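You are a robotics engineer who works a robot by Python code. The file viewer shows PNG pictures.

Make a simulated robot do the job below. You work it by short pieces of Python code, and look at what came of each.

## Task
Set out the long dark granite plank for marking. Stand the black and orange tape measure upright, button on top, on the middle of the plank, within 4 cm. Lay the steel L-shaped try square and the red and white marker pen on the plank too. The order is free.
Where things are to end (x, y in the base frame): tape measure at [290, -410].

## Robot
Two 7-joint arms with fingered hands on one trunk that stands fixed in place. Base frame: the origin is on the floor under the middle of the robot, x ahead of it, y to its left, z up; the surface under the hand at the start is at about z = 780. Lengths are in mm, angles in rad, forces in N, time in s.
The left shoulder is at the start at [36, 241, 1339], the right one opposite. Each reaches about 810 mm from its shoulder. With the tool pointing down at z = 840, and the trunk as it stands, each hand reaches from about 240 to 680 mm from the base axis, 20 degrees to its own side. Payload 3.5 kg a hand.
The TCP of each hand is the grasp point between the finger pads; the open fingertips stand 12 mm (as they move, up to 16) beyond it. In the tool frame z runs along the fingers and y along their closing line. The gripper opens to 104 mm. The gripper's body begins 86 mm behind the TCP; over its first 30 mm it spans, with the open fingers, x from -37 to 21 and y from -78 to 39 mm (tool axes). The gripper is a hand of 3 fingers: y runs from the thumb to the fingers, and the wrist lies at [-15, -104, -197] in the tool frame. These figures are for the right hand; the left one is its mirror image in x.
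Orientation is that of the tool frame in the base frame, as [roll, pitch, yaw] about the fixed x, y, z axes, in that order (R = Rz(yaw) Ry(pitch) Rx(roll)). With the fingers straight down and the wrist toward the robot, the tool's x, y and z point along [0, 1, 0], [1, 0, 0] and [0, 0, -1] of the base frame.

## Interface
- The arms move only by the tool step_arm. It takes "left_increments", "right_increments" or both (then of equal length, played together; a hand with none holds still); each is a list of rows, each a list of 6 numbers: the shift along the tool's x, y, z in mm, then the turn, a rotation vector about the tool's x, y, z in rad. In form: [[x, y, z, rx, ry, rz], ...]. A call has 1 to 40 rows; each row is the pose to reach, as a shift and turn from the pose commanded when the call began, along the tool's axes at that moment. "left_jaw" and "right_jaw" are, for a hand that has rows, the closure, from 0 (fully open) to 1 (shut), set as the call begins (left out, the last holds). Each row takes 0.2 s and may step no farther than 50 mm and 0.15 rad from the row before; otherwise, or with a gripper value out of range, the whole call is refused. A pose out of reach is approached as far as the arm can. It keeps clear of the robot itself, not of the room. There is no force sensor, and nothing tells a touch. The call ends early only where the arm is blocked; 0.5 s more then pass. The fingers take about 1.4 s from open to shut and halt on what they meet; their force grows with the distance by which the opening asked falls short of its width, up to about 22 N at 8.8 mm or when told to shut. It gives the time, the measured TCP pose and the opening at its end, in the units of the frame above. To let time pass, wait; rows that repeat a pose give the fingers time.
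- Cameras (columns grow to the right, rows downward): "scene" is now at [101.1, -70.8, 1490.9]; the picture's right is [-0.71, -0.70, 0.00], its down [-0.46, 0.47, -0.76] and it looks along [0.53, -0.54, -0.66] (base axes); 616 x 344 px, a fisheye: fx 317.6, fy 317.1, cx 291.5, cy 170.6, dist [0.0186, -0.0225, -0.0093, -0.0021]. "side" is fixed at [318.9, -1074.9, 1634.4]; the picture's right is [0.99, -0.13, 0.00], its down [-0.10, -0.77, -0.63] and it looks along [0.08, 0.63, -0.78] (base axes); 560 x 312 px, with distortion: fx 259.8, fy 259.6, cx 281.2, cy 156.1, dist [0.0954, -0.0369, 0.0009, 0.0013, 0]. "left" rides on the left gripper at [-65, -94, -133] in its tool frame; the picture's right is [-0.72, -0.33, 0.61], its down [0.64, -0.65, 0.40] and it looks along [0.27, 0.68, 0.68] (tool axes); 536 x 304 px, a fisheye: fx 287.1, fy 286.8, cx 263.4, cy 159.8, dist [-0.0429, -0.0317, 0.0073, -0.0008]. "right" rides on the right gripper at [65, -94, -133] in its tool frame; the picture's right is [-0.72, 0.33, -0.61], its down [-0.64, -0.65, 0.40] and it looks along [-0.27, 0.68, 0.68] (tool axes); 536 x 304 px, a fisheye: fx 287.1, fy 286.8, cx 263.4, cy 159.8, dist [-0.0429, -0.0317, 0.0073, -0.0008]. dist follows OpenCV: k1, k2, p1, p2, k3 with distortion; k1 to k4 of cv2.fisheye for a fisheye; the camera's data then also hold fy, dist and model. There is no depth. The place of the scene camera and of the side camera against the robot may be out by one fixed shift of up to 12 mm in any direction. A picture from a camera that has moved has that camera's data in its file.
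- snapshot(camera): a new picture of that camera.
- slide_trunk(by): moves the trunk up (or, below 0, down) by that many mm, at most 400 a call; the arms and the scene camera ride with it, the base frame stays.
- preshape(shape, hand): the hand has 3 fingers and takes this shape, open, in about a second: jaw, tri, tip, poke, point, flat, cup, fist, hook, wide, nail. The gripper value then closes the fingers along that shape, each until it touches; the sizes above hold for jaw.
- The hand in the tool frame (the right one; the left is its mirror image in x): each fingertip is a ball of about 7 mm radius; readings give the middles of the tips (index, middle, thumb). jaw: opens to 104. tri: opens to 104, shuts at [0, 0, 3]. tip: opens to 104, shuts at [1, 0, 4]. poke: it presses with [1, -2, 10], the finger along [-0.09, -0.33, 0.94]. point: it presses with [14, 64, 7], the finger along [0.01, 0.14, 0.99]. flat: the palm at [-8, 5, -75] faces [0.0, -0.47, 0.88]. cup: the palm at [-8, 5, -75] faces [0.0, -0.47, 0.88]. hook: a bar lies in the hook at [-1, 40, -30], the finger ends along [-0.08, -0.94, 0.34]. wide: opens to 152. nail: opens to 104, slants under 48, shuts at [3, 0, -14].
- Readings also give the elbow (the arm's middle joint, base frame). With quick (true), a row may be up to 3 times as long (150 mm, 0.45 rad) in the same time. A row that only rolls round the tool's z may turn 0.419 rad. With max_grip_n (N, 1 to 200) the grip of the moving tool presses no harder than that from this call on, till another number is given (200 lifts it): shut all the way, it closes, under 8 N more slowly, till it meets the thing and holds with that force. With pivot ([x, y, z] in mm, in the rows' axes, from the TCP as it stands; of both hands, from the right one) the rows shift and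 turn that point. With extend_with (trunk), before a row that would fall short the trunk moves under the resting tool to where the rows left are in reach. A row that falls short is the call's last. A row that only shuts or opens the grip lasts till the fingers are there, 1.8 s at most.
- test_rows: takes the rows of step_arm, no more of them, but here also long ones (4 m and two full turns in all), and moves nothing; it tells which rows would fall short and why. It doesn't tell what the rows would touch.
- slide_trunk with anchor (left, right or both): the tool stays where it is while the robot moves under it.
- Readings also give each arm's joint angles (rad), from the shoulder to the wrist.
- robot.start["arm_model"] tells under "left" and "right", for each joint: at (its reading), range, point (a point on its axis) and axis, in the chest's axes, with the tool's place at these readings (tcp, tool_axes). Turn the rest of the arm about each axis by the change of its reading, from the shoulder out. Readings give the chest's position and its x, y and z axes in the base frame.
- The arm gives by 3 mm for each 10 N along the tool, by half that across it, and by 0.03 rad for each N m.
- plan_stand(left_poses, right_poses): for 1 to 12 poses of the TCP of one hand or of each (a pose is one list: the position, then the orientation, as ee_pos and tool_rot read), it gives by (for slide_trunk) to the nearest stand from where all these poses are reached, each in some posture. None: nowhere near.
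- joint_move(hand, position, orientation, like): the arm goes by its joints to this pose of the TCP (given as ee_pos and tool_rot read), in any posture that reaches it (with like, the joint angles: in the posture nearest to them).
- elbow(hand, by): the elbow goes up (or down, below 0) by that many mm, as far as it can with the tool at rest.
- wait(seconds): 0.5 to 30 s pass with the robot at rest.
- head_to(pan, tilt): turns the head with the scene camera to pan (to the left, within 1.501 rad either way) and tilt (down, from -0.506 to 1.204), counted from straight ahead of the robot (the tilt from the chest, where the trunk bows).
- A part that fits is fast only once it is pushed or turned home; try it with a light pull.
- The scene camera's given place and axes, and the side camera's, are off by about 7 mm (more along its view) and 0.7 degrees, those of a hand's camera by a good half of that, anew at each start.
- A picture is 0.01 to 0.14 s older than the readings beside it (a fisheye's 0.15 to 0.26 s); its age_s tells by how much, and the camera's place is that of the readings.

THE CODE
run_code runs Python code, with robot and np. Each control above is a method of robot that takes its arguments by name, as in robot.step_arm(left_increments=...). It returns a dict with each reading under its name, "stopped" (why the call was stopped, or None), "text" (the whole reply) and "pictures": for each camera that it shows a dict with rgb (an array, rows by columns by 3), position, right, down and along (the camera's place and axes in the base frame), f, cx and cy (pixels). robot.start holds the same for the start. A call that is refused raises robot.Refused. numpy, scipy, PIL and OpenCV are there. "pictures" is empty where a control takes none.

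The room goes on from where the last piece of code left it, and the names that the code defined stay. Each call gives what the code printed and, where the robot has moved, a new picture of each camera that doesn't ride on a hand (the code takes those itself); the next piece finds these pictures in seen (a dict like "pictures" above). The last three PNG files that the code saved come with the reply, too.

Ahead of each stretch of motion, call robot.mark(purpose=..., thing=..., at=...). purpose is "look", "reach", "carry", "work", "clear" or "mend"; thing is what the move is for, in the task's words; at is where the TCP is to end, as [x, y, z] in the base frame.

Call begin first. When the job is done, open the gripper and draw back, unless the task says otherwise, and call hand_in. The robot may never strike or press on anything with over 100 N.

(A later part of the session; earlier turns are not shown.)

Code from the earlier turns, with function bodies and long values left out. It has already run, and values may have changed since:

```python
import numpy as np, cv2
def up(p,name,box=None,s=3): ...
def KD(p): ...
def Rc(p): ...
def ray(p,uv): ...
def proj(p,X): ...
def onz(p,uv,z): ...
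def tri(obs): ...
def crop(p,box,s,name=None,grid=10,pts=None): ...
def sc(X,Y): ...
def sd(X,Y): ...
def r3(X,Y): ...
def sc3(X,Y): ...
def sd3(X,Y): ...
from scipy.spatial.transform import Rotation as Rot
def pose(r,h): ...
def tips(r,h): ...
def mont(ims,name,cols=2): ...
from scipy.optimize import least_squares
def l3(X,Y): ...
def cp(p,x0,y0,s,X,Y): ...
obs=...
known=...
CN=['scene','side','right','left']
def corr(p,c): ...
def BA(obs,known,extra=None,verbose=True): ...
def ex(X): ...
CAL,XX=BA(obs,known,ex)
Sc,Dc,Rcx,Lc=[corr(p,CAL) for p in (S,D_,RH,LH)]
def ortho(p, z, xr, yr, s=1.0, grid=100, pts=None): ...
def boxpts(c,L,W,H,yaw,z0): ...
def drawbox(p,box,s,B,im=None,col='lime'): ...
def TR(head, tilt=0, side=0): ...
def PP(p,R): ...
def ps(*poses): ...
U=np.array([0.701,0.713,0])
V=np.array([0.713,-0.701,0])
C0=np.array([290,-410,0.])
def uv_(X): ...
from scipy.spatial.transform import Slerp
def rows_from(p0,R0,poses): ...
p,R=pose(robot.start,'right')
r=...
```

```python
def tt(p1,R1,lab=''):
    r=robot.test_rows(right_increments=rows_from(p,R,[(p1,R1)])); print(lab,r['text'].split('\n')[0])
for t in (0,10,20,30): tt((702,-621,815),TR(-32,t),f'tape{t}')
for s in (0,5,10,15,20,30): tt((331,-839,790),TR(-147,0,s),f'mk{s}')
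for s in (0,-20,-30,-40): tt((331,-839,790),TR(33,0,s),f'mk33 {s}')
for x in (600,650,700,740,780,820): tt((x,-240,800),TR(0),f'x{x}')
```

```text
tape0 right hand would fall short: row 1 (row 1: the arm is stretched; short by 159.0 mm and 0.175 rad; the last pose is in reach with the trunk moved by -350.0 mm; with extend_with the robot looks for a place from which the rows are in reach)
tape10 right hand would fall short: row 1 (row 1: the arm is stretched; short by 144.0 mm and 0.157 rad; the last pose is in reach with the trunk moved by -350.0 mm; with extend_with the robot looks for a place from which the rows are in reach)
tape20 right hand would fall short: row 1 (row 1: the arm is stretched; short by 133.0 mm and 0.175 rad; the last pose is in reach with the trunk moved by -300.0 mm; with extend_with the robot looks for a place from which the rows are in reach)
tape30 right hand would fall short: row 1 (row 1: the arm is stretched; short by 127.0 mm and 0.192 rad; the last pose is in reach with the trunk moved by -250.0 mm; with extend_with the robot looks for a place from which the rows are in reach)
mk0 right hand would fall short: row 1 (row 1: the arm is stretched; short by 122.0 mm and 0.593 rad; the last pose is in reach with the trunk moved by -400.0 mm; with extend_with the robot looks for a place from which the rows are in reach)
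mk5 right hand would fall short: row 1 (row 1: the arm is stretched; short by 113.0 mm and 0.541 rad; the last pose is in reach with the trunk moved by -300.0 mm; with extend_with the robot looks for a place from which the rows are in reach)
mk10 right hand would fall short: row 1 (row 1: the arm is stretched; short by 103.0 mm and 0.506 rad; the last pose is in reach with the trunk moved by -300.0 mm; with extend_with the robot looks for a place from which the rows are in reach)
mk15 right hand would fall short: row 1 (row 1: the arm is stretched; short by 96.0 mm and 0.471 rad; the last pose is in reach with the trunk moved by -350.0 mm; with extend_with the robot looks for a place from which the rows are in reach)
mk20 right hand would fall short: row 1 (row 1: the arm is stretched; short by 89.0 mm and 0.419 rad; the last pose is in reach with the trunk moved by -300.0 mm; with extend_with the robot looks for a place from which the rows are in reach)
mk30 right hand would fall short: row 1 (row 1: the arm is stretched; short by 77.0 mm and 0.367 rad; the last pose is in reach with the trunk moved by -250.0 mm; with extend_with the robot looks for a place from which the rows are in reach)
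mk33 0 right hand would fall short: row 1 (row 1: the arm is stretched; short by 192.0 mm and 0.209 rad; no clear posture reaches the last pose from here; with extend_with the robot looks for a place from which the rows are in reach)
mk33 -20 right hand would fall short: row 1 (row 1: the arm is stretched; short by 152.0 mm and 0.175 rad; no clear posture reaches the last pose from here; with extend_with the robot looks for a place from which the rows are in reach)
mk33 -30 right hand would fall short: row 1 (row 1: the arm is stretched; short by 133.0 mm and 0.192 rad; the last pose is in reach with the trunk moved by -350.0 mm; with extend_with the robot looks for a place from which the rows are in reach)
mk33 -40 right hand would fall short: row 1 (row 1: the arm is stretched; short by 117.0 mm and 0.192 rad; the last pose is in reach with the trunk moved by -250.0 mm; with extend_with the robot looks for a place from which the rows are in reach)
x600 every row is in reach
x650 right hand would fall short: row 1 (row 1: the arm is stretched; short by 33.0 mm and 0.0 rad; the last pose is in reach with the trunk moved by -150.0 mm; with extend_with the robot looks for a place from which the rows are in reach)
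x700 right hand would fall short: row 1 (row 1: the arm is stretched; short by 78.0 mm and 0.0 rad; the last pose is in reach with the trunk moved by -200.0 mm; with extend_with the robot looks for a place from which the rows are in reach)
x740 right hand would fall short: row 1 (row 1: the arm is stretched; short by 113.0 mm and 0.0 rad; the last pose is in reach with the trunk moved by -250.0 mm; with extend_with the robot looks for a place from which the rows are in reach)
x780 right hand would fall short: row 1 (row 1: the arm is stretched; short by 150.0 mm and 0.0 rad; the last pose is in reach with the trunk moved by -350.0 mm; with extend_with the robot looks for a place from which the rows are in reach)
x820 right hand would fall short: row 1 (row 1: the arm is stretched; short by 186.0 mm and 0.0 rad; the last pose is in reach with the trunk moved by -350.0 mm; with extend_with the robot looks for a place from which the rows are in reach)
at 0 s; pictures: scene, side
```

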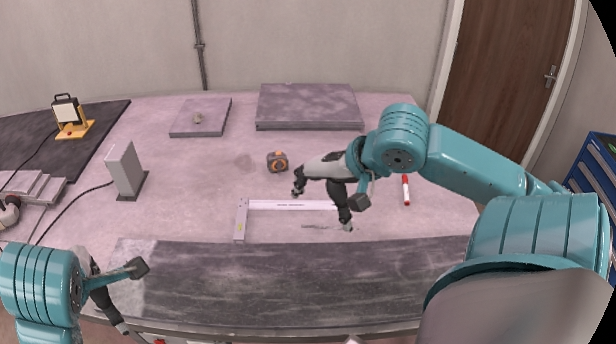

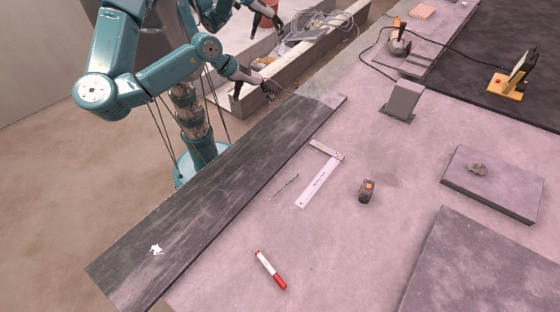

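```python
from scipy.interpolate import PchipInterpolator, CubicSpline
ST=robot.start
def path(p0,R0,wps,vmax=42,wmax=0.135,n=None,ease=True,last=None):
    P=np.array([p0]+[np.array(w[0],float) for w in wps]);Rs=[R0]+[w[1] for w in wps]
    ang=[np.linalg.norm(Rot.from_matrix(Rs[i].T@Rs[i+1]).as_rotvec()) for i in range(len(wps))]
    seg=np.maximum(np.maximum(np.linalg.norm(np.diff(P,axis=0),axis=1)/vmax,np.array(ang)/wmax),1e-3)
    t=np.r_[0,np.cumsum(seg)]; f=PchipInterpolator(t,P); sl=Slerp(t,Rot.from_matrix(np.array(Rs)))
    tt_=np.linspace(0,t[-1],600);Q=f(tt_);RR=sl(tt_)
    ds=np.maximum(np.linalg.norm(np.diff(Q,axis=0),axis=1)/vmax,(RR[:-1].inv()*RR[1:]).magnitude()/wmax);s=np.r_[0,np.cumsum(ds)]
    N=n or int(np.ceil(s[-1]+(1.6 if ease else 0)))
    w=np.ones(N)
    if ease and N>=4: w[0]=.5;w[-1]=.3;w[-2]=.65
    elif ease and N>=2: w[-1]=.6
    k=np.interp(np.cumsum(w)/w.sum()*s[-1],s,tt_).clip(0,t[-1])
    return [(f(a),sl(a).as_matrix()) for a in k]
def show(r,h='right'):
    print('t',r['clock'],'stopped',r['stopped'],'pos',r[h+'_ee_pos'],'rot',r[h+'_tool_rot'],'w',r[h+'_grip_width'],'\n tips',tips(r,h).round(1).tolist(),'\n q',r[h+'_joint angles'],'elbow',r[h+'_elbow'],'chest',r['chest position'])
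def mv(wps,jaw=None,test=False,raw=False,grip=None,**k):
    global ST
    p0,R0=pose(ST,'right'); ps_=wps if raw else path(p0,R0,wps,**k); rows=rows_from(p0,R0,ps_)
    if test:
        r=robot.test_rows(right_increments=rows); print(len(rows),r['text']); return ps_
    kw={}
    if jaw is not None: kw['right_jaw']=jaw
    if grip is not None: kw['max_grip_n']=grip
    ST=robot.step_arm(right_increments=rows,**kw); show(ST); return ST
pl,Rl=pose(ST,'left');pr,Rr=pose(ST,'right')
A=path(pr,Rr,[((545,-395,960),TR(45))]); Lp=path(pl,Rl,[((410,245,1091),Rl)],n=len(A))
rr=rows_from(pr,Rr,A);rl=rows_from(pl,Rl,Lp)
r=robot.test_rows(right_increments=rr,left_increments=rl);print(len(rr),r['text'])
if 'every row is in reach' in r['text']:
    robot.mark(purpose='reach',thing='steel L-shaped try square',at=[628,-405,795])
    ST=robot.step_arm(right_increments=rr,left_increments=rl,right_jaw=0.4); show(ST); show(ST,'left')
    ST=robot.slide_trunk(by=-340,anchor='right'); print(ST['text'])
```

```text
8 every row is in reach
left fingertips at the last pose, as now bent (base frame): [[468.0, 237.0, 1088.0], [469.0, 254.0, 1087.0], [351.0, 243.0, 1089.0]]
right fingertips at the last pose, as now bent (base frame): [[582.0, -349.0, 956.0], [594.0, -361.0, 955.0], [503.0, -436.0, 957.0]]
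t 2.2 stopped None pos [545.6, -395.9, 960.3] rot [-3.141, -0.003, 2.358] w 62.6 
 tips [[568.0, -364.9, 956.3], [579.7, -376.5, 956.1], [517.6, -423.5, 957.7]] 
 q [0.757, 0.733, -0.463, 0.979, 1.374, -1.168, -0.998] elbow [205.1, -434.1, 1184.9] chest [15.3, 0.2, 1341.0]
t 2.2 stopped None pos [411.5, 242.8, 1092.3] rot [-3.141, 0.001, 1.571] w 103.6 
 tips [[469.5, 237.0, 1089.6], [469.9, 253.6, 1088.3], [352.4, 242.5, 1090.9]] 
 q [0.332, 0.278, -0.07, 2.36, 0.253, -1.96, 0.264] elbow [149.3, 320.4, 1068.6] chest [15.3, 0.2, 1341.0]
clock: 7.9
left_ee_pos: [424.0, 243.0, 686.1]
left_tool_rot: [-2.948, 0.003, 1.569]
left_grip_width: 103.6
left_shape: jaw
left_fingertips: [[-5.8, 58.0, 2.7], [10.8, 58.4, 4.0], [-0.3, -59.1, 1.4]]
left_joint angles: [0.356, 0.34, -0.063, 2.513, 0.311, -2.004, 0.346]
left_elbow: [175.2, 338.4, 707.2]
right_ee_pos: [547.7, -395.9, 959.2]
right_tool_rot: [3.14, -0.001, 2.355]
right_grip_width: 62.6
right_shape: jaw
right_fingertips: [[6.0, 37.8, 4.0], [-10.5, 37.8, 4.1], [0.3, -39.3, 2.6]]
right_joint angles: [1.475, 1.058, -0.278, 1.593, 1.59, -1.854, -0.351]
right_elbow: [294.3, -498.7, 952.6]
trunk travel left (down, up): [-94.0, 660.0]
chest position: [125.6, 0.6, 999.3]
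chest axes: [[0.9376, 0.0, -0.3478], [0.0, 1.0, 0.0], [0.3478, 0.0, 0.9376]]
head pan, tilt: [-0.791, 0.716]
the left hand was carried 13.0 mm aside
at 8 s; pictures: scene, side
```

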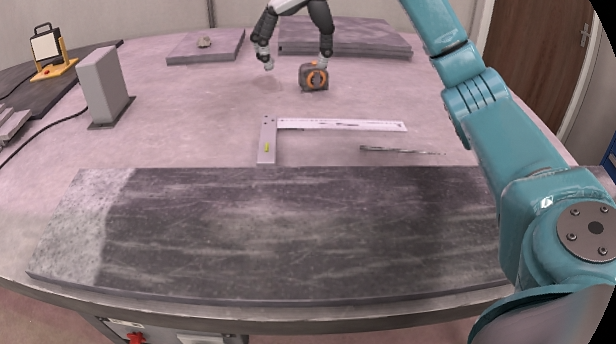

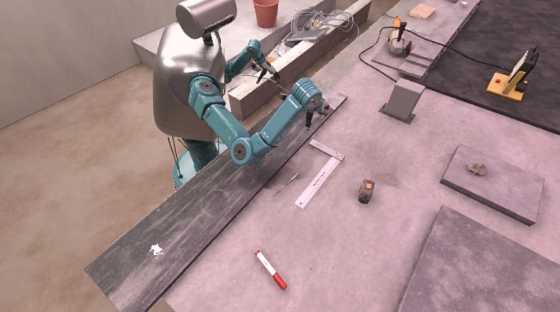

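```python
def snap(cam):
    r=robot.snapshot(camera=cam); p=r['pictures'][cam]; p['name']=cam; return p
S1=seen['scene'];S1['name']='scene';D1=seen['side'];D1['name']='side';R1=snap('right')
print(S1['position'],R1['position'])
kp=np.array([XX[k] for k in ('rivet1','rivet2','rivet3','vial','stockend_L','stockend_R','scriber','scribtip','button','plankFL','stone')])
kp=np.vstack([kp,tips(ST,'right')])
crop(corr(R1,CAL),(0,0,536,304),3,'a.png',grid=50,pts=kp)
crop(corr(S1,CAL),(240,40,460,175),8,'b.png',pts=kp)
```

```text
[ 241.1  -70.8 1141.2] [ 433.  -416.5 1093.8]
at 8 s; pictures: a.png, b.png
```

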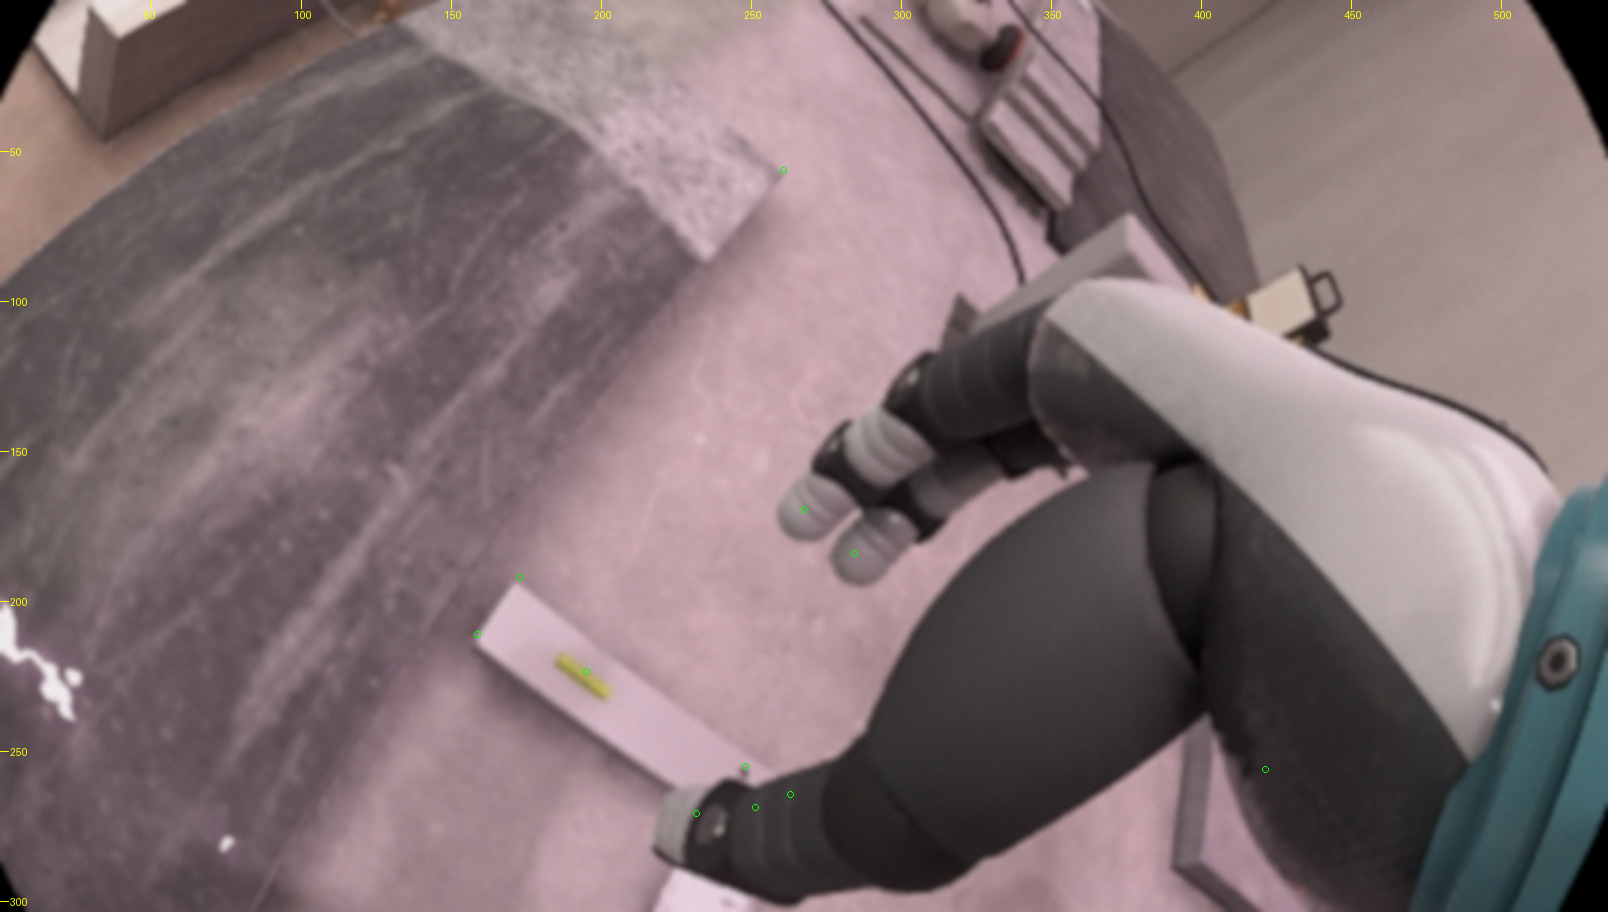

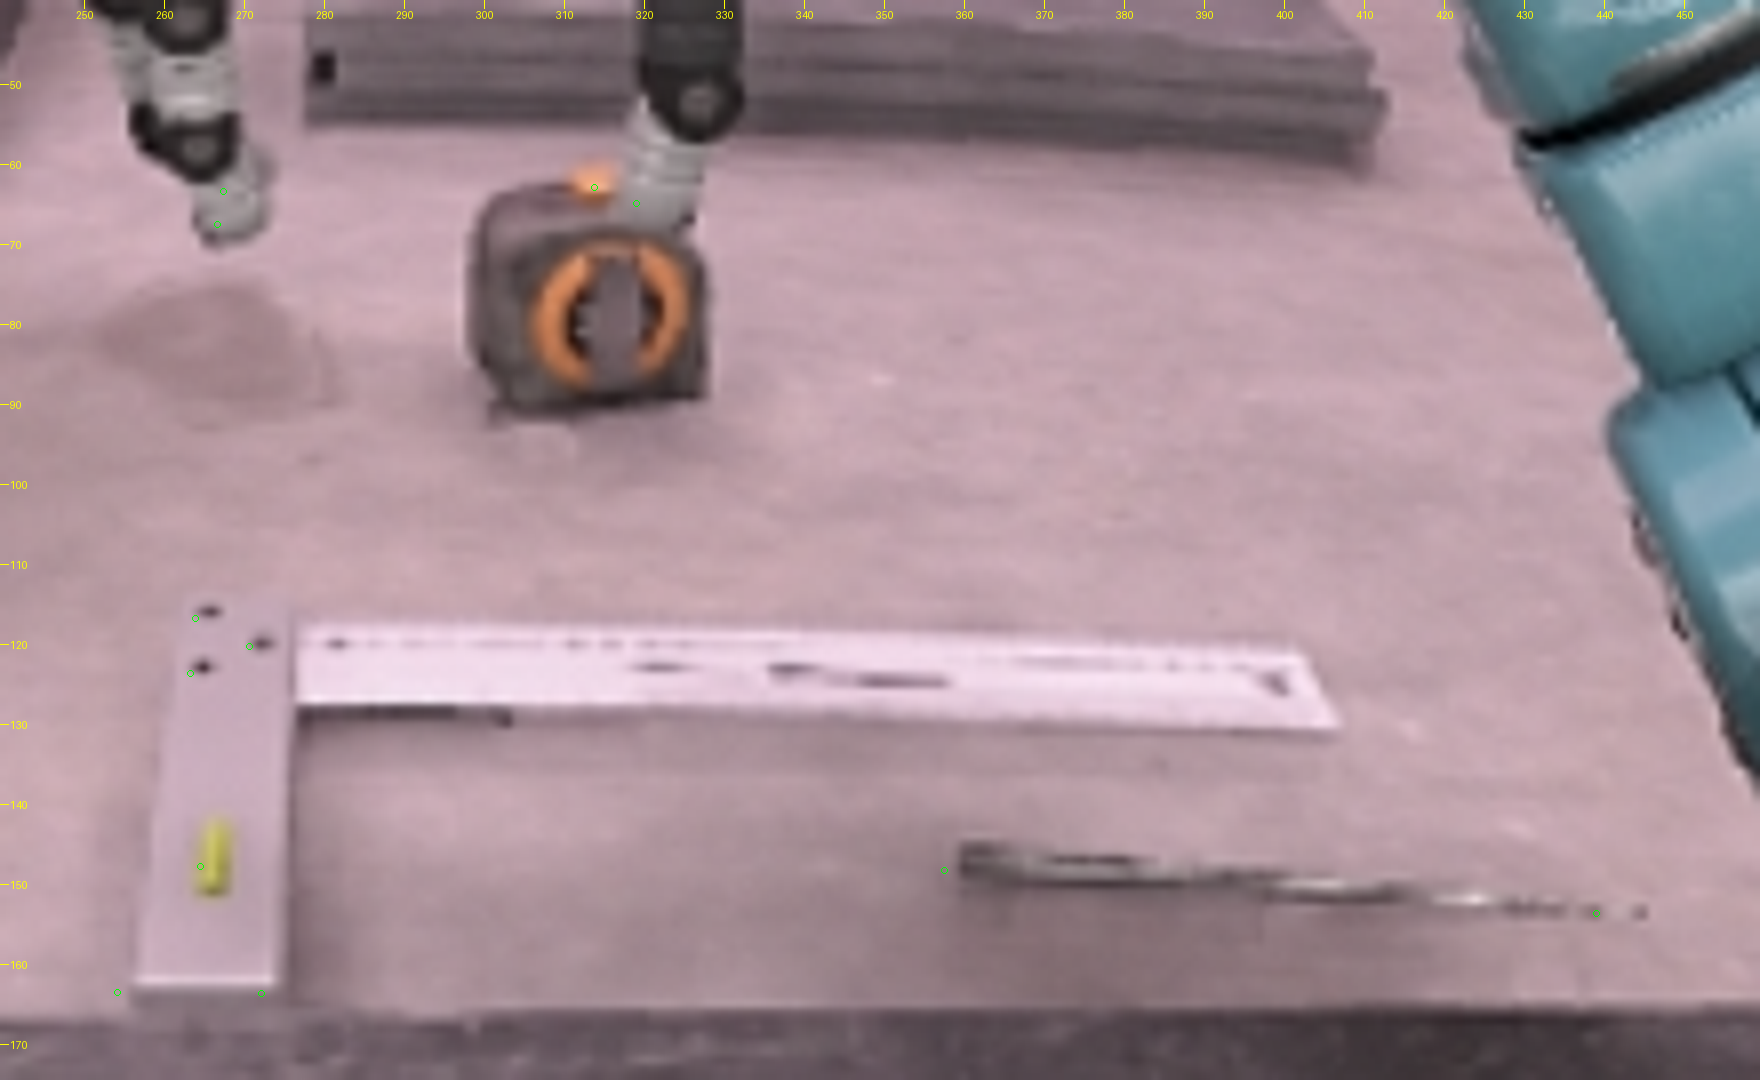

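```python
def s1(X,Y): return cp(S1,240,40,8,X,Y)
def r1(X,Y): return cp(R1,0,0,3,X,Y)
obs['rivet1'].append(s1(208,611));obs['rivet2'].append(s1(262,643));obs['rivet3']+= [s1(201,667),r1(745,772)]
obs['vial']+=[s1(213,857),r1(583,677)];obs['stockend_L']+=[s1(136,986),r1(518,581)];obs['stockend_R']+=[s1(275,986),r1(474,641)]
obs['scriber'].append(s1(960,861));obs['button'].append(s1(595,180));obs['plankFL'].append(r1(785,174))
obs['hole']=[s1(1275,682),sd(486,628)]
obs['bladeN']=[s1(1342,729),sd(437,623)];obs['bladeF']=[s1(1303,653),sd(506,672)]
obs['scribtip']=[sc(1110,752),sd(235,597),s1(1645,912)]
T1=tips(ST,'right')
known+= [(T1[0],r1(806,513),1.2),(T1[1],r1(860,557),1.2),(T1[0],s1(230,213),1.2)]
def corr(p,c):
    q=dict(p); e=c[p['name']]; R=Rc(p)
    q['position']=np.array(p['position'])+R.T@e[:3]+(c['sh'] if p['name'] in('scene','side') else 0)
    Rn=Rot.from_rotvec(e[3:]).as_matrix()@R
    q['right'],q['down'],q['along']=Rn; return q
def BA(obs,known,extra=None,verbose=True):
    names=list(obs); X0=np.array([tri(obs[k])[0] for k in names])
    def unpack(x):
        c={n:x[6*i:6*i+6] for i,n in enumerate(CN)}; c['sh']=x[24:27]; return c, dict(zip(names,x[27:].reshape(-1,3)))
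    def res(x):
        c,X=unpack(x); r=[]; cache={}
        def C(p):
            if id(p) not in cache: cache[id(p)]=corr(p,c)
            return cache[id(p)]
        for k in names:
            for p,uv in obs[k]: r+=list((proj(C(p),X[k])[0]-uv)/0.5)
        for Xk,(p,uv),s in known: r+=list((proj(C(p),Xk)[0]-uv)/s)
        for n in ('scene','side'): r+=list(c[n][:3]/np.array([4,4,7.]))+list(c[n][3:]/0.008)
        for n in ('right','left'): r+=list(c[n][:3]/np.array([2.3,2.3,4]))+list(c[n][3:]/0.005)
        r+=list(c['sh']/6)
        if extra: r+=extra(X)
        return np.array(r)
    x0=np.concatenate([np.zeros(27),X0.ravel()])
    o=least_squares(res,x0,loss='soft_l1',f_scale=2,x_scale=np.concatenate([np.tile([1,1,1,.002,.002,.002],4),np.ones(3+X0.size)]))
    c,X=unpack(o.x); cov=np.linalg.inv(o.jac.T@o.jac); sg=np.sqrt(np.diag(cov))[27:].reshape(-1,3)
    if verbose:
        for n in CN: print(n,c[n][:3].round(1),np.degrees(c[n][3:]).round(2))
        print('shift',c['sh'].round(1))
        for k,s in zip(names,sg): print(k,X[k].round(1),s.round(1),[round(float(np.linalg.norm(proj(corr(p,c),X[k])[0]-uv)),1) for p,uv in obs[k]])
        print([round(float(np.linalg.norm(proj(corr(p,c),Xk)[0]-uv)),1) for Xk,(p,uv),s in known])
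    return c,X
CAL,XX=BA(obs,known,ex)
AM=robot.start['arm_model']['right']
def FK(q,st=None):
    st=st or ST
    Rg=np.eye(3);tg=np.zeros(3);pts=[]
    for i in range(7):
        a=np.array(AM['axis'][i]);pt=np.array(AM['point'][i]); pts.append(Rg@pt+tg)
        Ri=Rot.from_rotvec(a/np.linalg.norm(a)*(q[i]-AM['at'][i])).as_matrix()
        tg=Rg@(pt-Ri@pt)+tg;Rg=Rg@Ri
    Cx=np.array(st['chest axes']).T;c=np.array(st['chest position'])
    return c+Cx@(Rg@np.array(AM['tcp'])+tg), Cx@Rg@np.array(AM['tool_axes']).T, c+np.array(pts)@Cx.T
a,b,c_=FK(ST['right_joint angles']);print(a.round(1),b.round(2),c_.round())
```

```text
scene [3.2 0.9 2.2] [ 0.36 -0.12 -0.17]
side [ 3.1 -0.2  2.1] [ 0.12 -0.51  0.08]
right [-1.5 -0.7  7.4] [ 0.4  -0.11 -0.22]
left [-3.6 -2.5 -1.6] [-0.27 -0.46 -0.03]
shift [ 1.8 -4.4 -3.6]
button [ 701.5 -624.2  851. ] [2.  1.9 1.9] [0.5, 0.4, 0.7]
rivet1 [ 670.2 -438.2  794.6] [1.6 1.3 1.6] [0.4, 0.5, 0.4, 0.2, 0.2]
rivet2 [ 650.4 -438.8  794. ] [1.5 1.2 1.6] [0.2, 0.2, 0.2, 0.2, 0.2]
rivet3 [ 652.4 -420.6  793.7] [1.3 1.  1.5] [0.3, 0.2, 0.0, 0.1, 0.1, 0.1]
vial [ 590.1 -368.9  794.5] [1.1 0.7 1.5] [0.2, 0.1, 0.1, 0.2, 0.3, 0.3]
stockend_L [ 571.5 -328.4  793.1] [1.  0.7 1.3] [0.5, 0.1, 0.1, 0.2, 0.6, 0.6]
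stockend_R [ 549.1 -349.4  792.9] [0.9 0.7 1.4] [0.2, 0.2, 0.4, 0.1, 0.2, 0.3]
scriber [ 476.2 -496.4  785.8] [1.3 1.5 1.9] [0.4, 1.1, 0.3, 0.1, 0.2]
scribtip [ 347.3 -600.1  787. ] [2.1 2.  2. ] [1.2, 0.9, 2.7]
marker_end [ 293.9 -783.3  791.5] [2.  2.2 2.5] [0.5, 0.5]
marker_cap [ 341.7 -855.   792.4] [2.1 2.4 2.3] [0.6, 0.5]
plankFL [800.7 -71.6 799.6] [1.9 1.4 1.8] [0.5, 0.9, 0.4, 0.5, 0.5]
stone [1132.6 -579.2  824.6] [3.5 2.2 2.7] [0.3, 0.2, 0.1]
lampbtn [1544.6  -90.1  822.7] [6.8 3.2 3.8] [0.5, 0.2, 0.2]
slabNL [1153.9 -449.8  806.3] [3.8 2.1 2.8] [0.3, 0.1, 0.3]
slabNR [ 991.6 -601.4  807.8] [3.1 2.2 3. ] [0.1, 0.1]
hole [ 462.5 -627.7  783.4] [1.6 2.1 1.9] [0.1, 0.1]
bladeN [ 439.4 -622.5  782.7] [1.6 2.1 1.9] [0.2, 0.3]
bladeF [ 466.  -650.2  781.6] [1.7 2.1 1.9] [0.2, 0.4]
[1.6, 1.2, 0.2, 0.3, 0.5, 0.0, 1.2, 0.6, 1.4, 0.2, 0.4, 1.2, 0.3]
[ 546.  -396.2  960.1] [[-0.71  0.71 -0.  ]
 [ 0.71  0.71  0.  ]
 [ 0.    0.   -1.  ]] [[ 144. -173.  992.]
 [ 144. -240.  992.]
 [ 184. -319.  973.]
 [ 296. -499.  950.]
 [ 365. -510. 1012.]
 [ 483. -481. 1157.]
 [ 506. -458. 1113.]]
at 8 s; pictures: none, as the robot has not moved
```

```python
GS=np.array([627.5,-406.1,791.5]);RS=TR(45)
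w=[(GS+[-8,1,90],RS),(GS+[0,0,45],RS)]
mv(w,test=True)
robot.mark(purpose='reach',thing='steel L-shaped try square',at=GS.tolist())
mv(w)
R2=snap('right');S2=snap('scene')
T=tips(ST,'right'); kp=np.array([XX[k] for k in ('rivet1','rivet2','rivet3','vial','stockend_L','stockend_R','plankFL')])
kp=np.vstack([kp,T])
crop(corr(R2,CAL),(0,0,536,304),3,'a.png',grid=50,pts=kp)
crop(corr(S2,CAL),(220,40,440,175),7,'b.png',pts=kp)
```

```text
6 every row is in reach
right fingertips at the last pose, as now bent (base frame): [[648.0, -376.0, 833.0], [660.0, -388.0, 833.0], [598.0, -434.0, 834.0]]
t 9.6 stopped None pos [623.1, -407.7, 836.7] rot [3.14, -0.003, 2.355] w 62.6 
 tips [[645.6, -376.7, 832.8], [657.3, -388.4, 832.6], [595.1, -435.2, 834.0]] 
 q [1.325, 0.956, -0.412, 1.349, 1.454, -1.566, -0.623] elbow [311.0, -478.3, 911.6] chest [125.6, 0.6, 999.2]
at 10 s; pictures: scene, side, a.png, b.png
```

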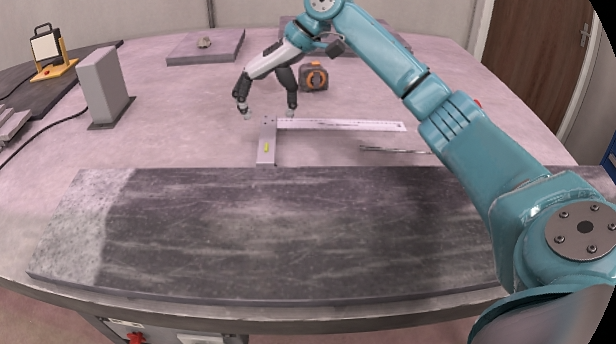

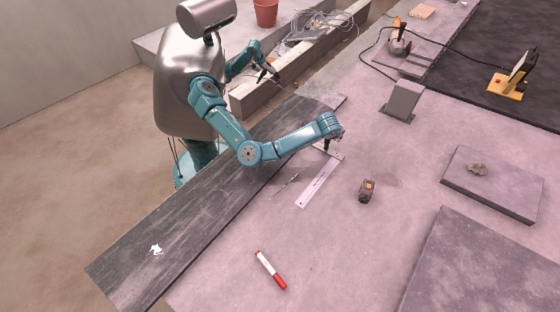

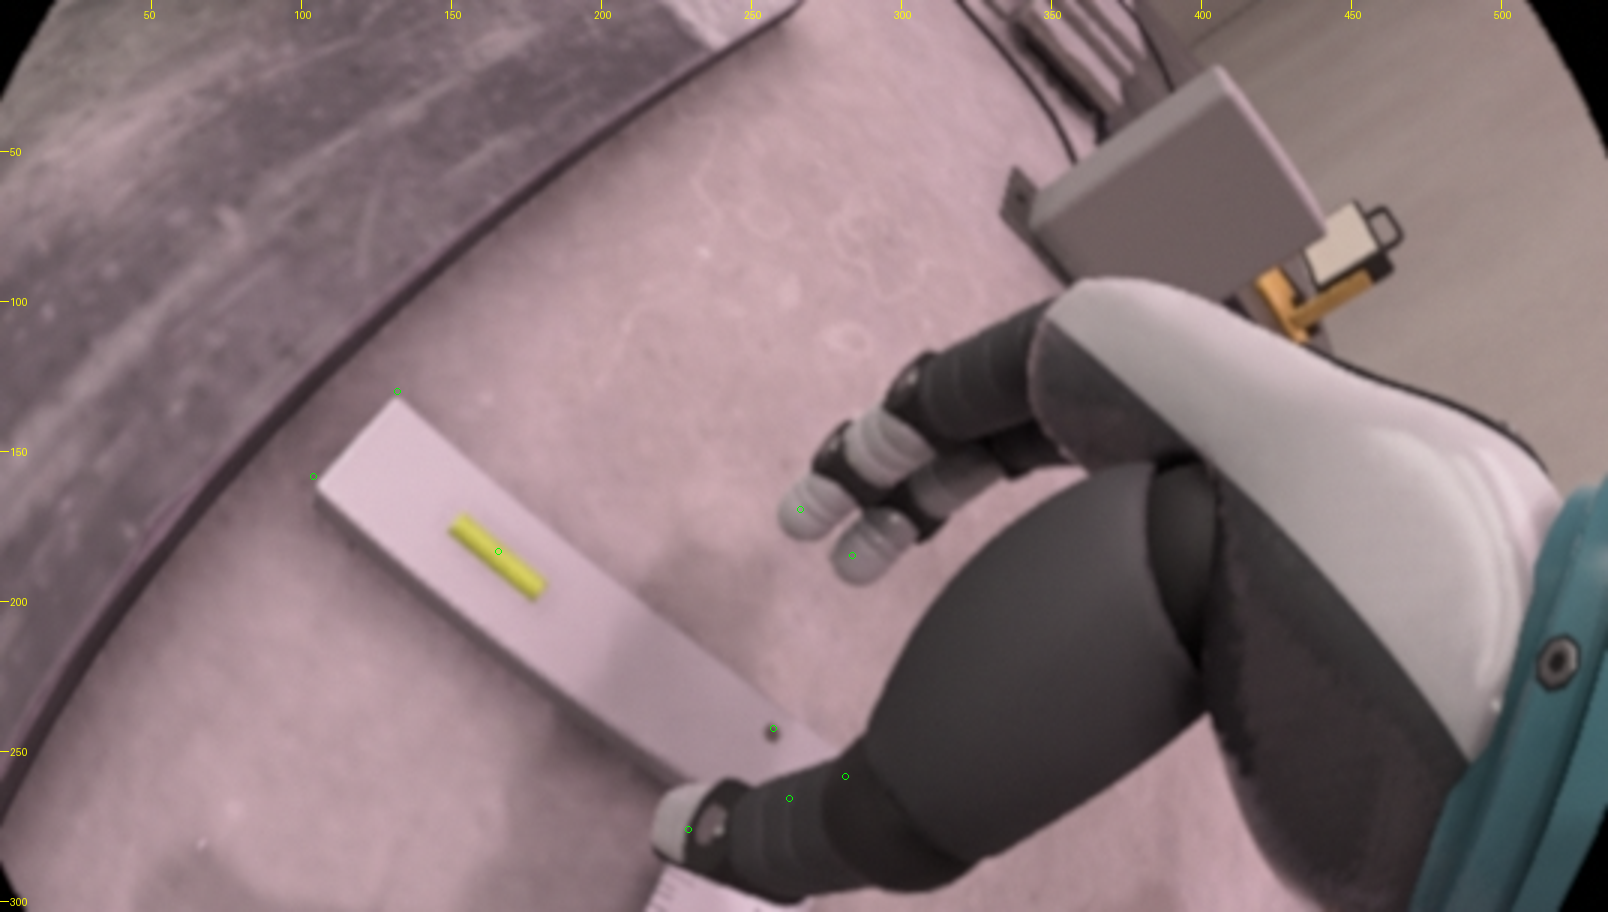

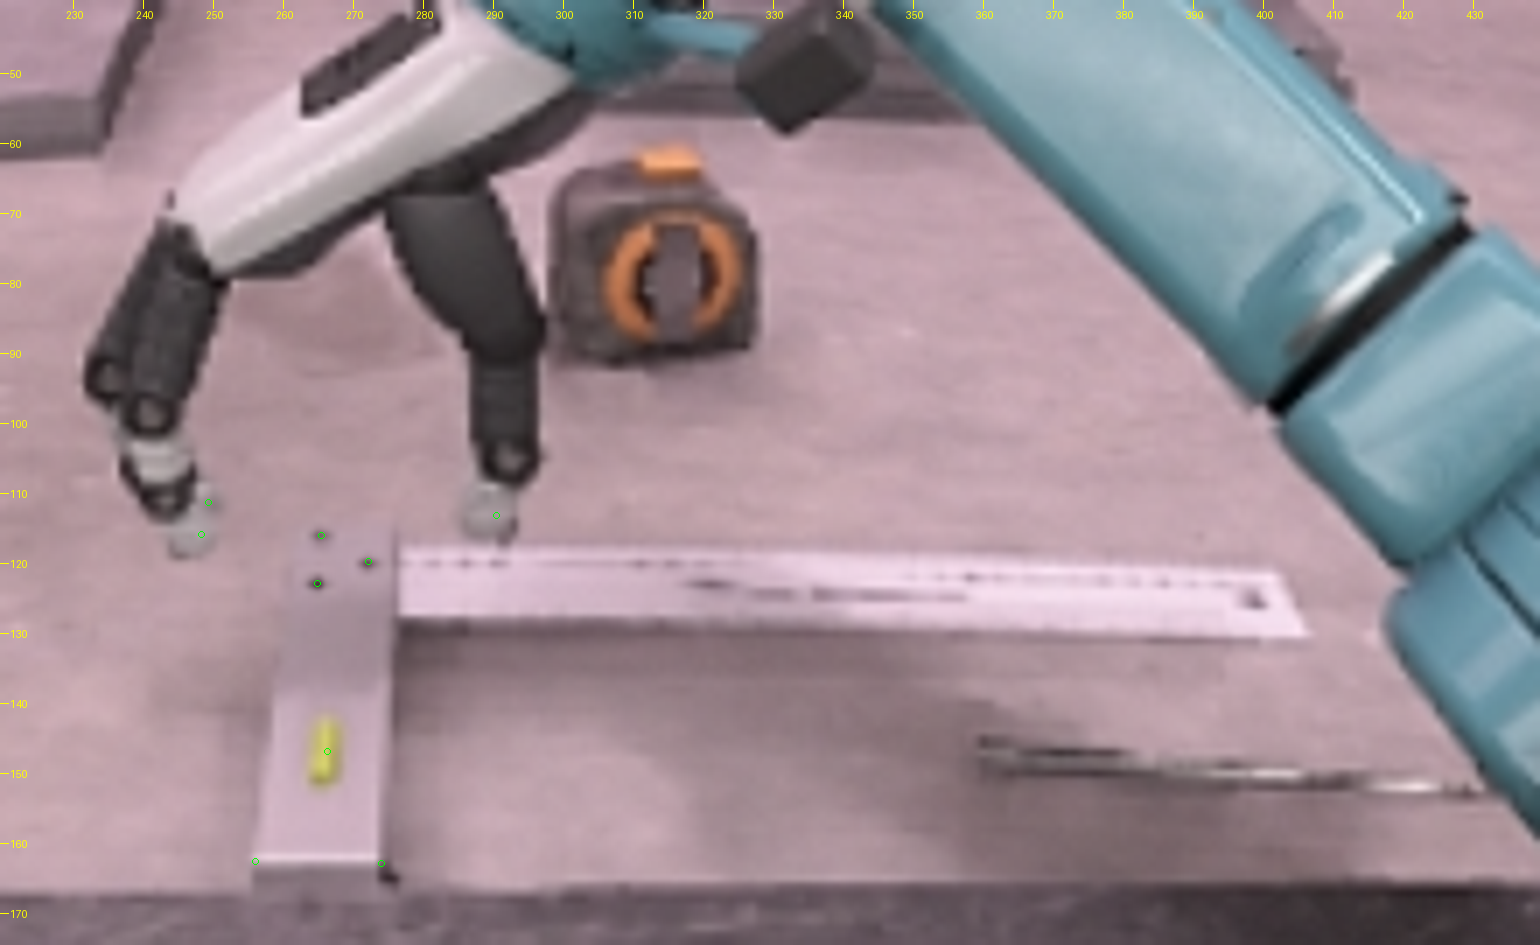

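```python
def r2(X,Y): return cp(R2,0,0,3,X,Y)
def s2(X,Y): return cp(S2,220,40,7,X,Y)
obs['stockend_L'].append(r2(398,397));obs['stockend_R'].append(r2(315,485));obs['vial'].append(r2(498,557));obs['rivet3'].append(r2(772,732))
obs['stockbotR']=[r2(316,505),s2(381,886)]
obs['button'].append(s2(670,160))
T2=tips(ST,'right')
known+=[(T2[0],s2(191,535),.8),(T2[2],s2(489,513),.8)]
CAL,XX=BA(obs,known,ex)
```

```text
scene [2.5 0.9 2.1] [ 0.39 -0.21 -0.27]
side [2.3 0.4 1.1] [ 0.1  -0.54 -0.07]
right [-1.6 -1.8  5.5] [ 0.67 -0.13 -0.28]
left [-3.9 -2.3 -1.6] [-0.34 -0.55 -0.13]
shift [ 1.1 -4.9 -3.8]
button [ 699.7 -626.1  850.4] [1.7 1.6 1.5] [0.3, 0.2, 1.0, 0.4]
rivet1 [ 669.4 -439.4  793.8] [1.5 1.1 1.4] [0.4, 0.5, 0.4, 0.1, 0.2]
rivet2 [ 649.6 -440.   793.2] [1.4 1.  1.3] [0.2, 0.2, 0.2, 0.2, 0.2]
rivet3 [ 651.9 -421.8  792.9] [1.1 0.6 1.2] [0.3, 0.3, 0.1, 0.1, 0.1, 0.3, 0.1]
vial [ 589.3 -369.7  793.9] [0.8 0.5 1.1] [0.1, 0.1, 0.0, 0.2, 0.4, 0.1, 0.1]
stockend_L [ 570.9 -329.   792.6] [0.8 0.5 1. ] [0.5, 0.1, 0.1, 0.2, 0.7, 0.6, 0.1]
stockend_R [ 548.6 -350.2  792. ] [0.8 0.5 1. ] [0.2, 0.2, 0.6, 0.1, 0.3, 0.2, 0.3]
scriber [ 475.  -497.3  784.9] [1.2 1.3 1.7] [0.5, 1.1, 0.3, 0.1, 0.2]
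scribtip [ 345.8 -600.5  786.2] [2.  1.9 1.8] [1.2, 0.9, 2.7]
marker_end [ 292.  -783.8  790.6] [1.8 2.1 2.3] [0.5, 0.5]
marker_cap [ 339.6 -855.7  791.5] [2.  2.2 2.1] [0.6, 0.5]
plankFL [800.8 -72.7 799. ] [1.9 1.3 1.8] [0.6, 0.9, 0.5, 0.5, 0.6]
stone [1131.7 -582.   823.5] [3.4 1.8 2.4] [0.4, 0.2, 0.1]
lampbtn [1545.3  -93.1  821.5] [6.7 2.9 3.7] [0.5, 0.1, 0.3]
slabNL [1153.4 -452.5  805.1] [3.7 1.8 2.5] [0.2, 0.1, 0.2]
slabNR [ 990.6 -603.6  806.7] [3.  1.9 2.8] [0.1, 0.1]
hole [ 461.1 -628.6  782.6] [1.5 1.9 1.7] [0.1, 0.1]
bladeN [ 437.9 -623.2  781.9] [1.5 2.  1.7] [0.2, 0.3]
bladeF [ 464.5 -651.1  780.8] [1.5 2.  1.7] [0.2, 0.4]
stockbotR [ 550.1 -351.5  783.2] [0.8 0.6 1.3] [0.1, 0.2]
[1.3, 0.6, 0.4, 0.4, 0.3, 0.1, 1.2, 0.7, 1.4, 0.2, 0.3, 1.4, 0.7, 0.9, 0.4]
at 10 s; pictures: none, as the robot has not moved
```

```python
GS=np.array([626.8,-407.2,791.0])
p0,_=pose(ST,'right')
mv([(GS+[-1,0,24],RS),(GS+[0,0,8],RS),(GS,RS)],raw=True)
ST=robot.step_arm(right_increments=[[0]*6],right_jaw=1.0); show(ST)
R3=snap('right');S3=snap('scene')
crop(corr(R3,CAL),(0,0,536,304),3,'a.png',grid=50)
crop(corr(S3,CAL),(220,60,440,175),7,'b.png',pts=tips(ST,'right'))
```

```text
t 10.6 stopped None pos [629.3, -406.4, 793.5] rot [3.14, -0.001, 2.356] w 62.7 
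 tips [[651.8, -375.4, 789.6], [663.5, -387.1, 789.4], [601.3, -434.0, 790.8]] 
 q [1.225, 0.946, -0.407, 1.339, 1.442, -1.478, -0.672] elbow [304.3, -480.4, 892.6] chest [125.5, 0.7, 999.2]
t 11.8 stopped None pos [629.3, -406.7, 793.4] rot [3.141, -0.002, 2.354] w 36.4 
 tips [[640.9, -386.3, 789.9], [654.8, -397.0, 789.0], [609.8, -426.5, 790.5]] 
 q [1.225, 0.946, -0.407, 1.339, 1.442, -1.478, -0.672] elbow [304.3, -480.4, 892.6] chest [125.6, 0.6, 999.2]
at 12 s; pictures: scene, side, a.png, b.png
```

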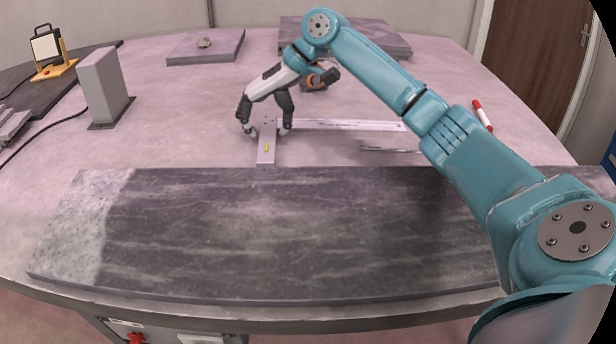

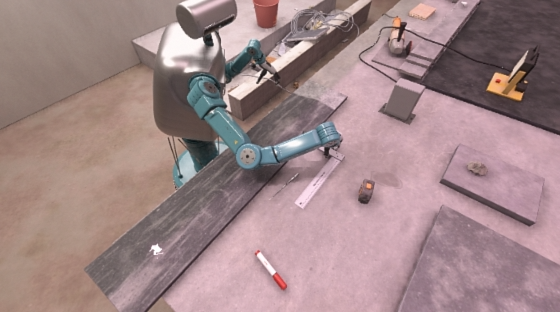

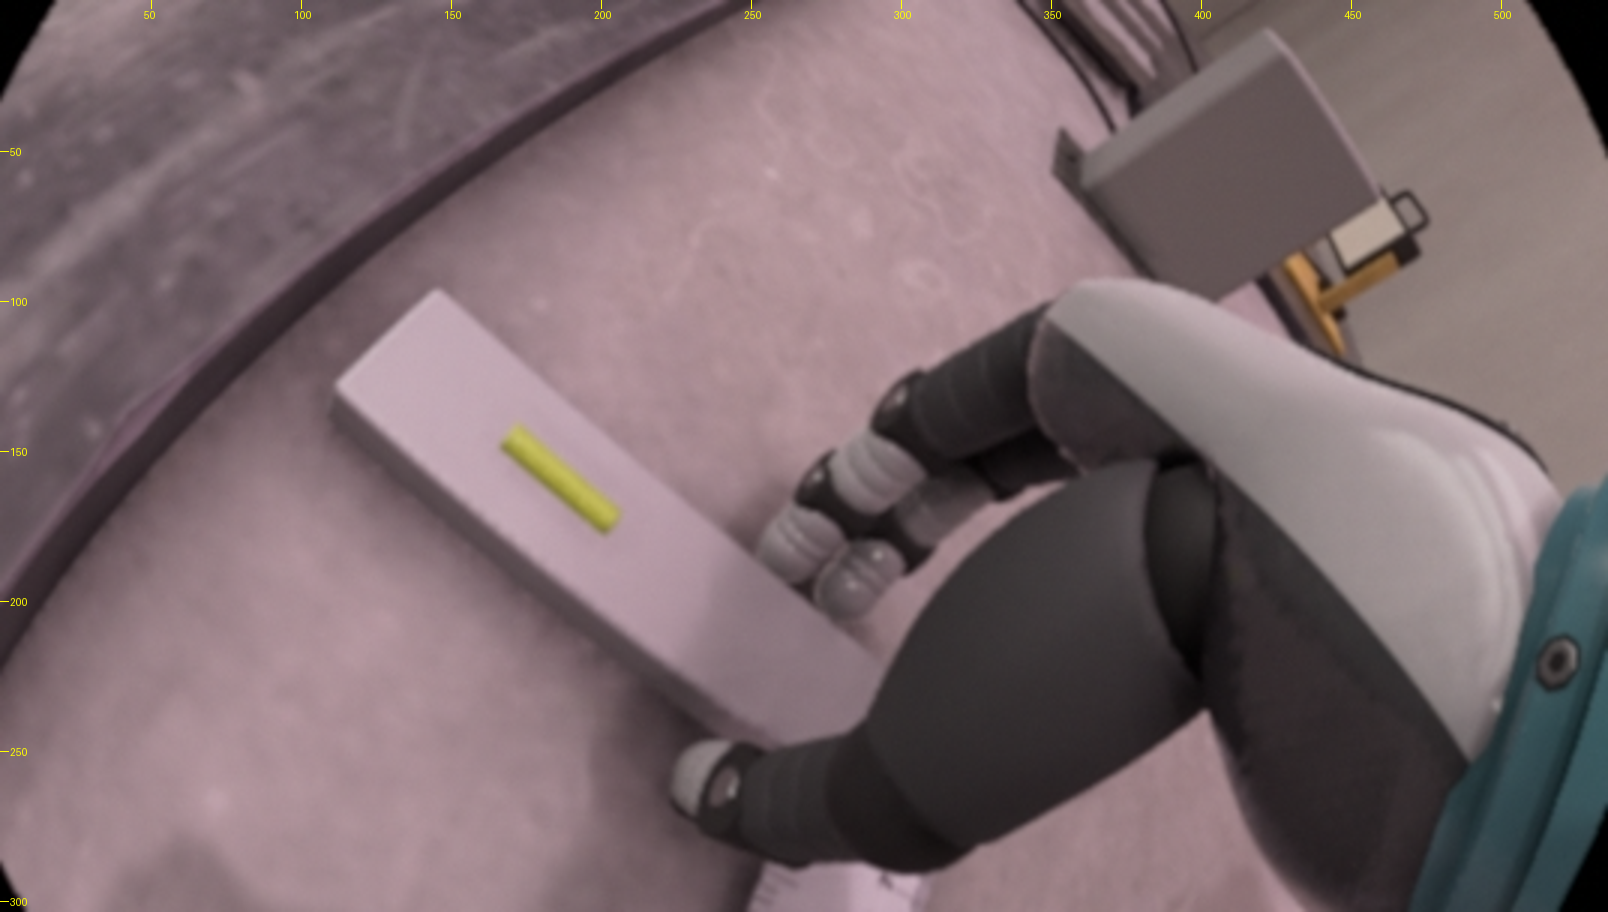

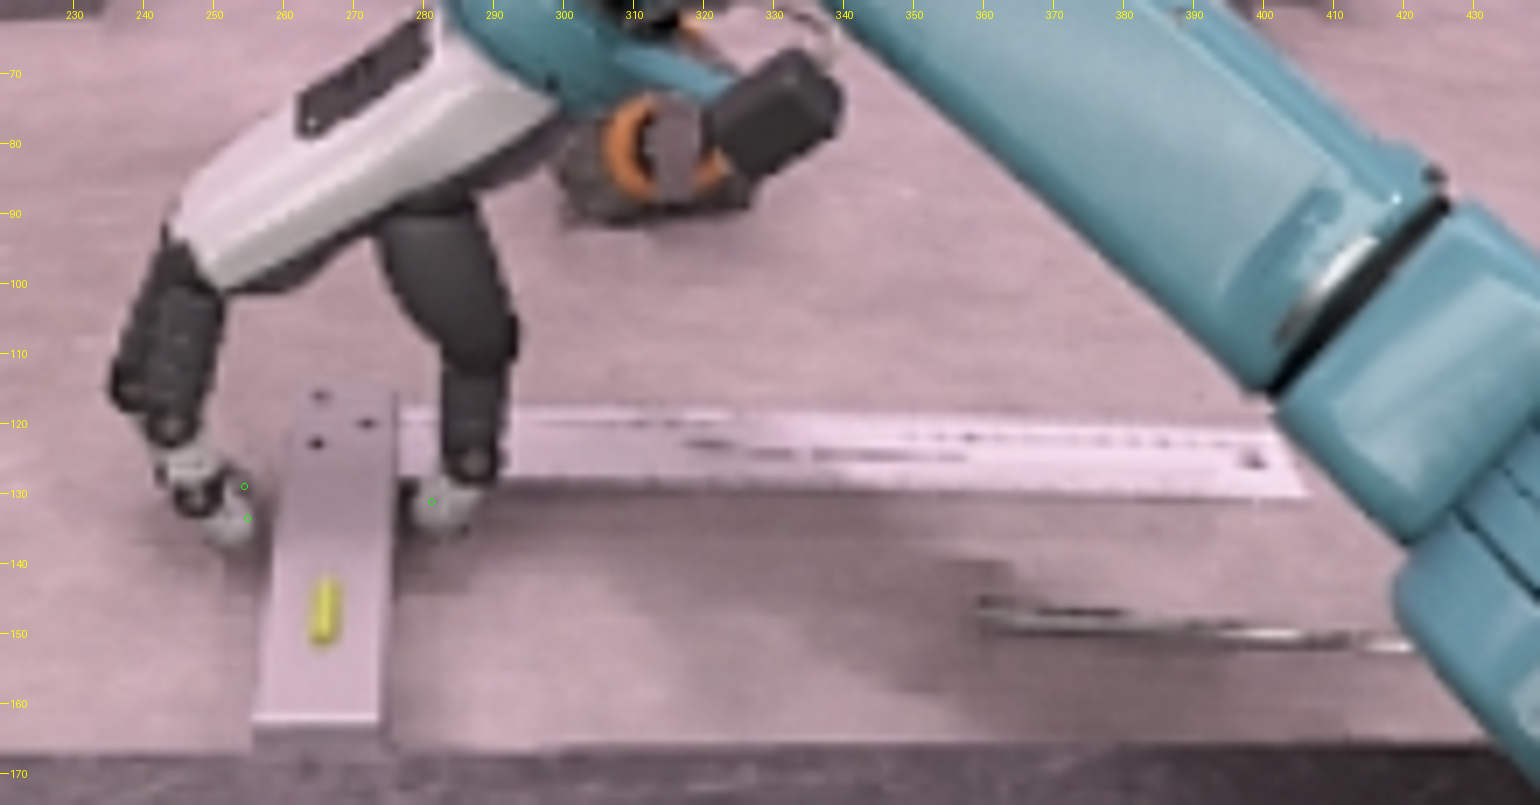

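```python
r=robot.snapshot(camera='right');print(r['text'][:900]); R3=r['pictures']['right'];R3['name']='right';S3=snap('scene')
if 'right_ee_pos' in r: ST=r; show(ST)
crop(corr(R3,CAL),(140,100,400,304),5,'a.png',grid=50,pts=tips(ST,'right'))
crop(corr(S3,CAL),(230,100,310,175),14,'b.png',pts=tips(ST,'right'))
```

```text
taken
at 12 s; pictures: a.png, b.png
```

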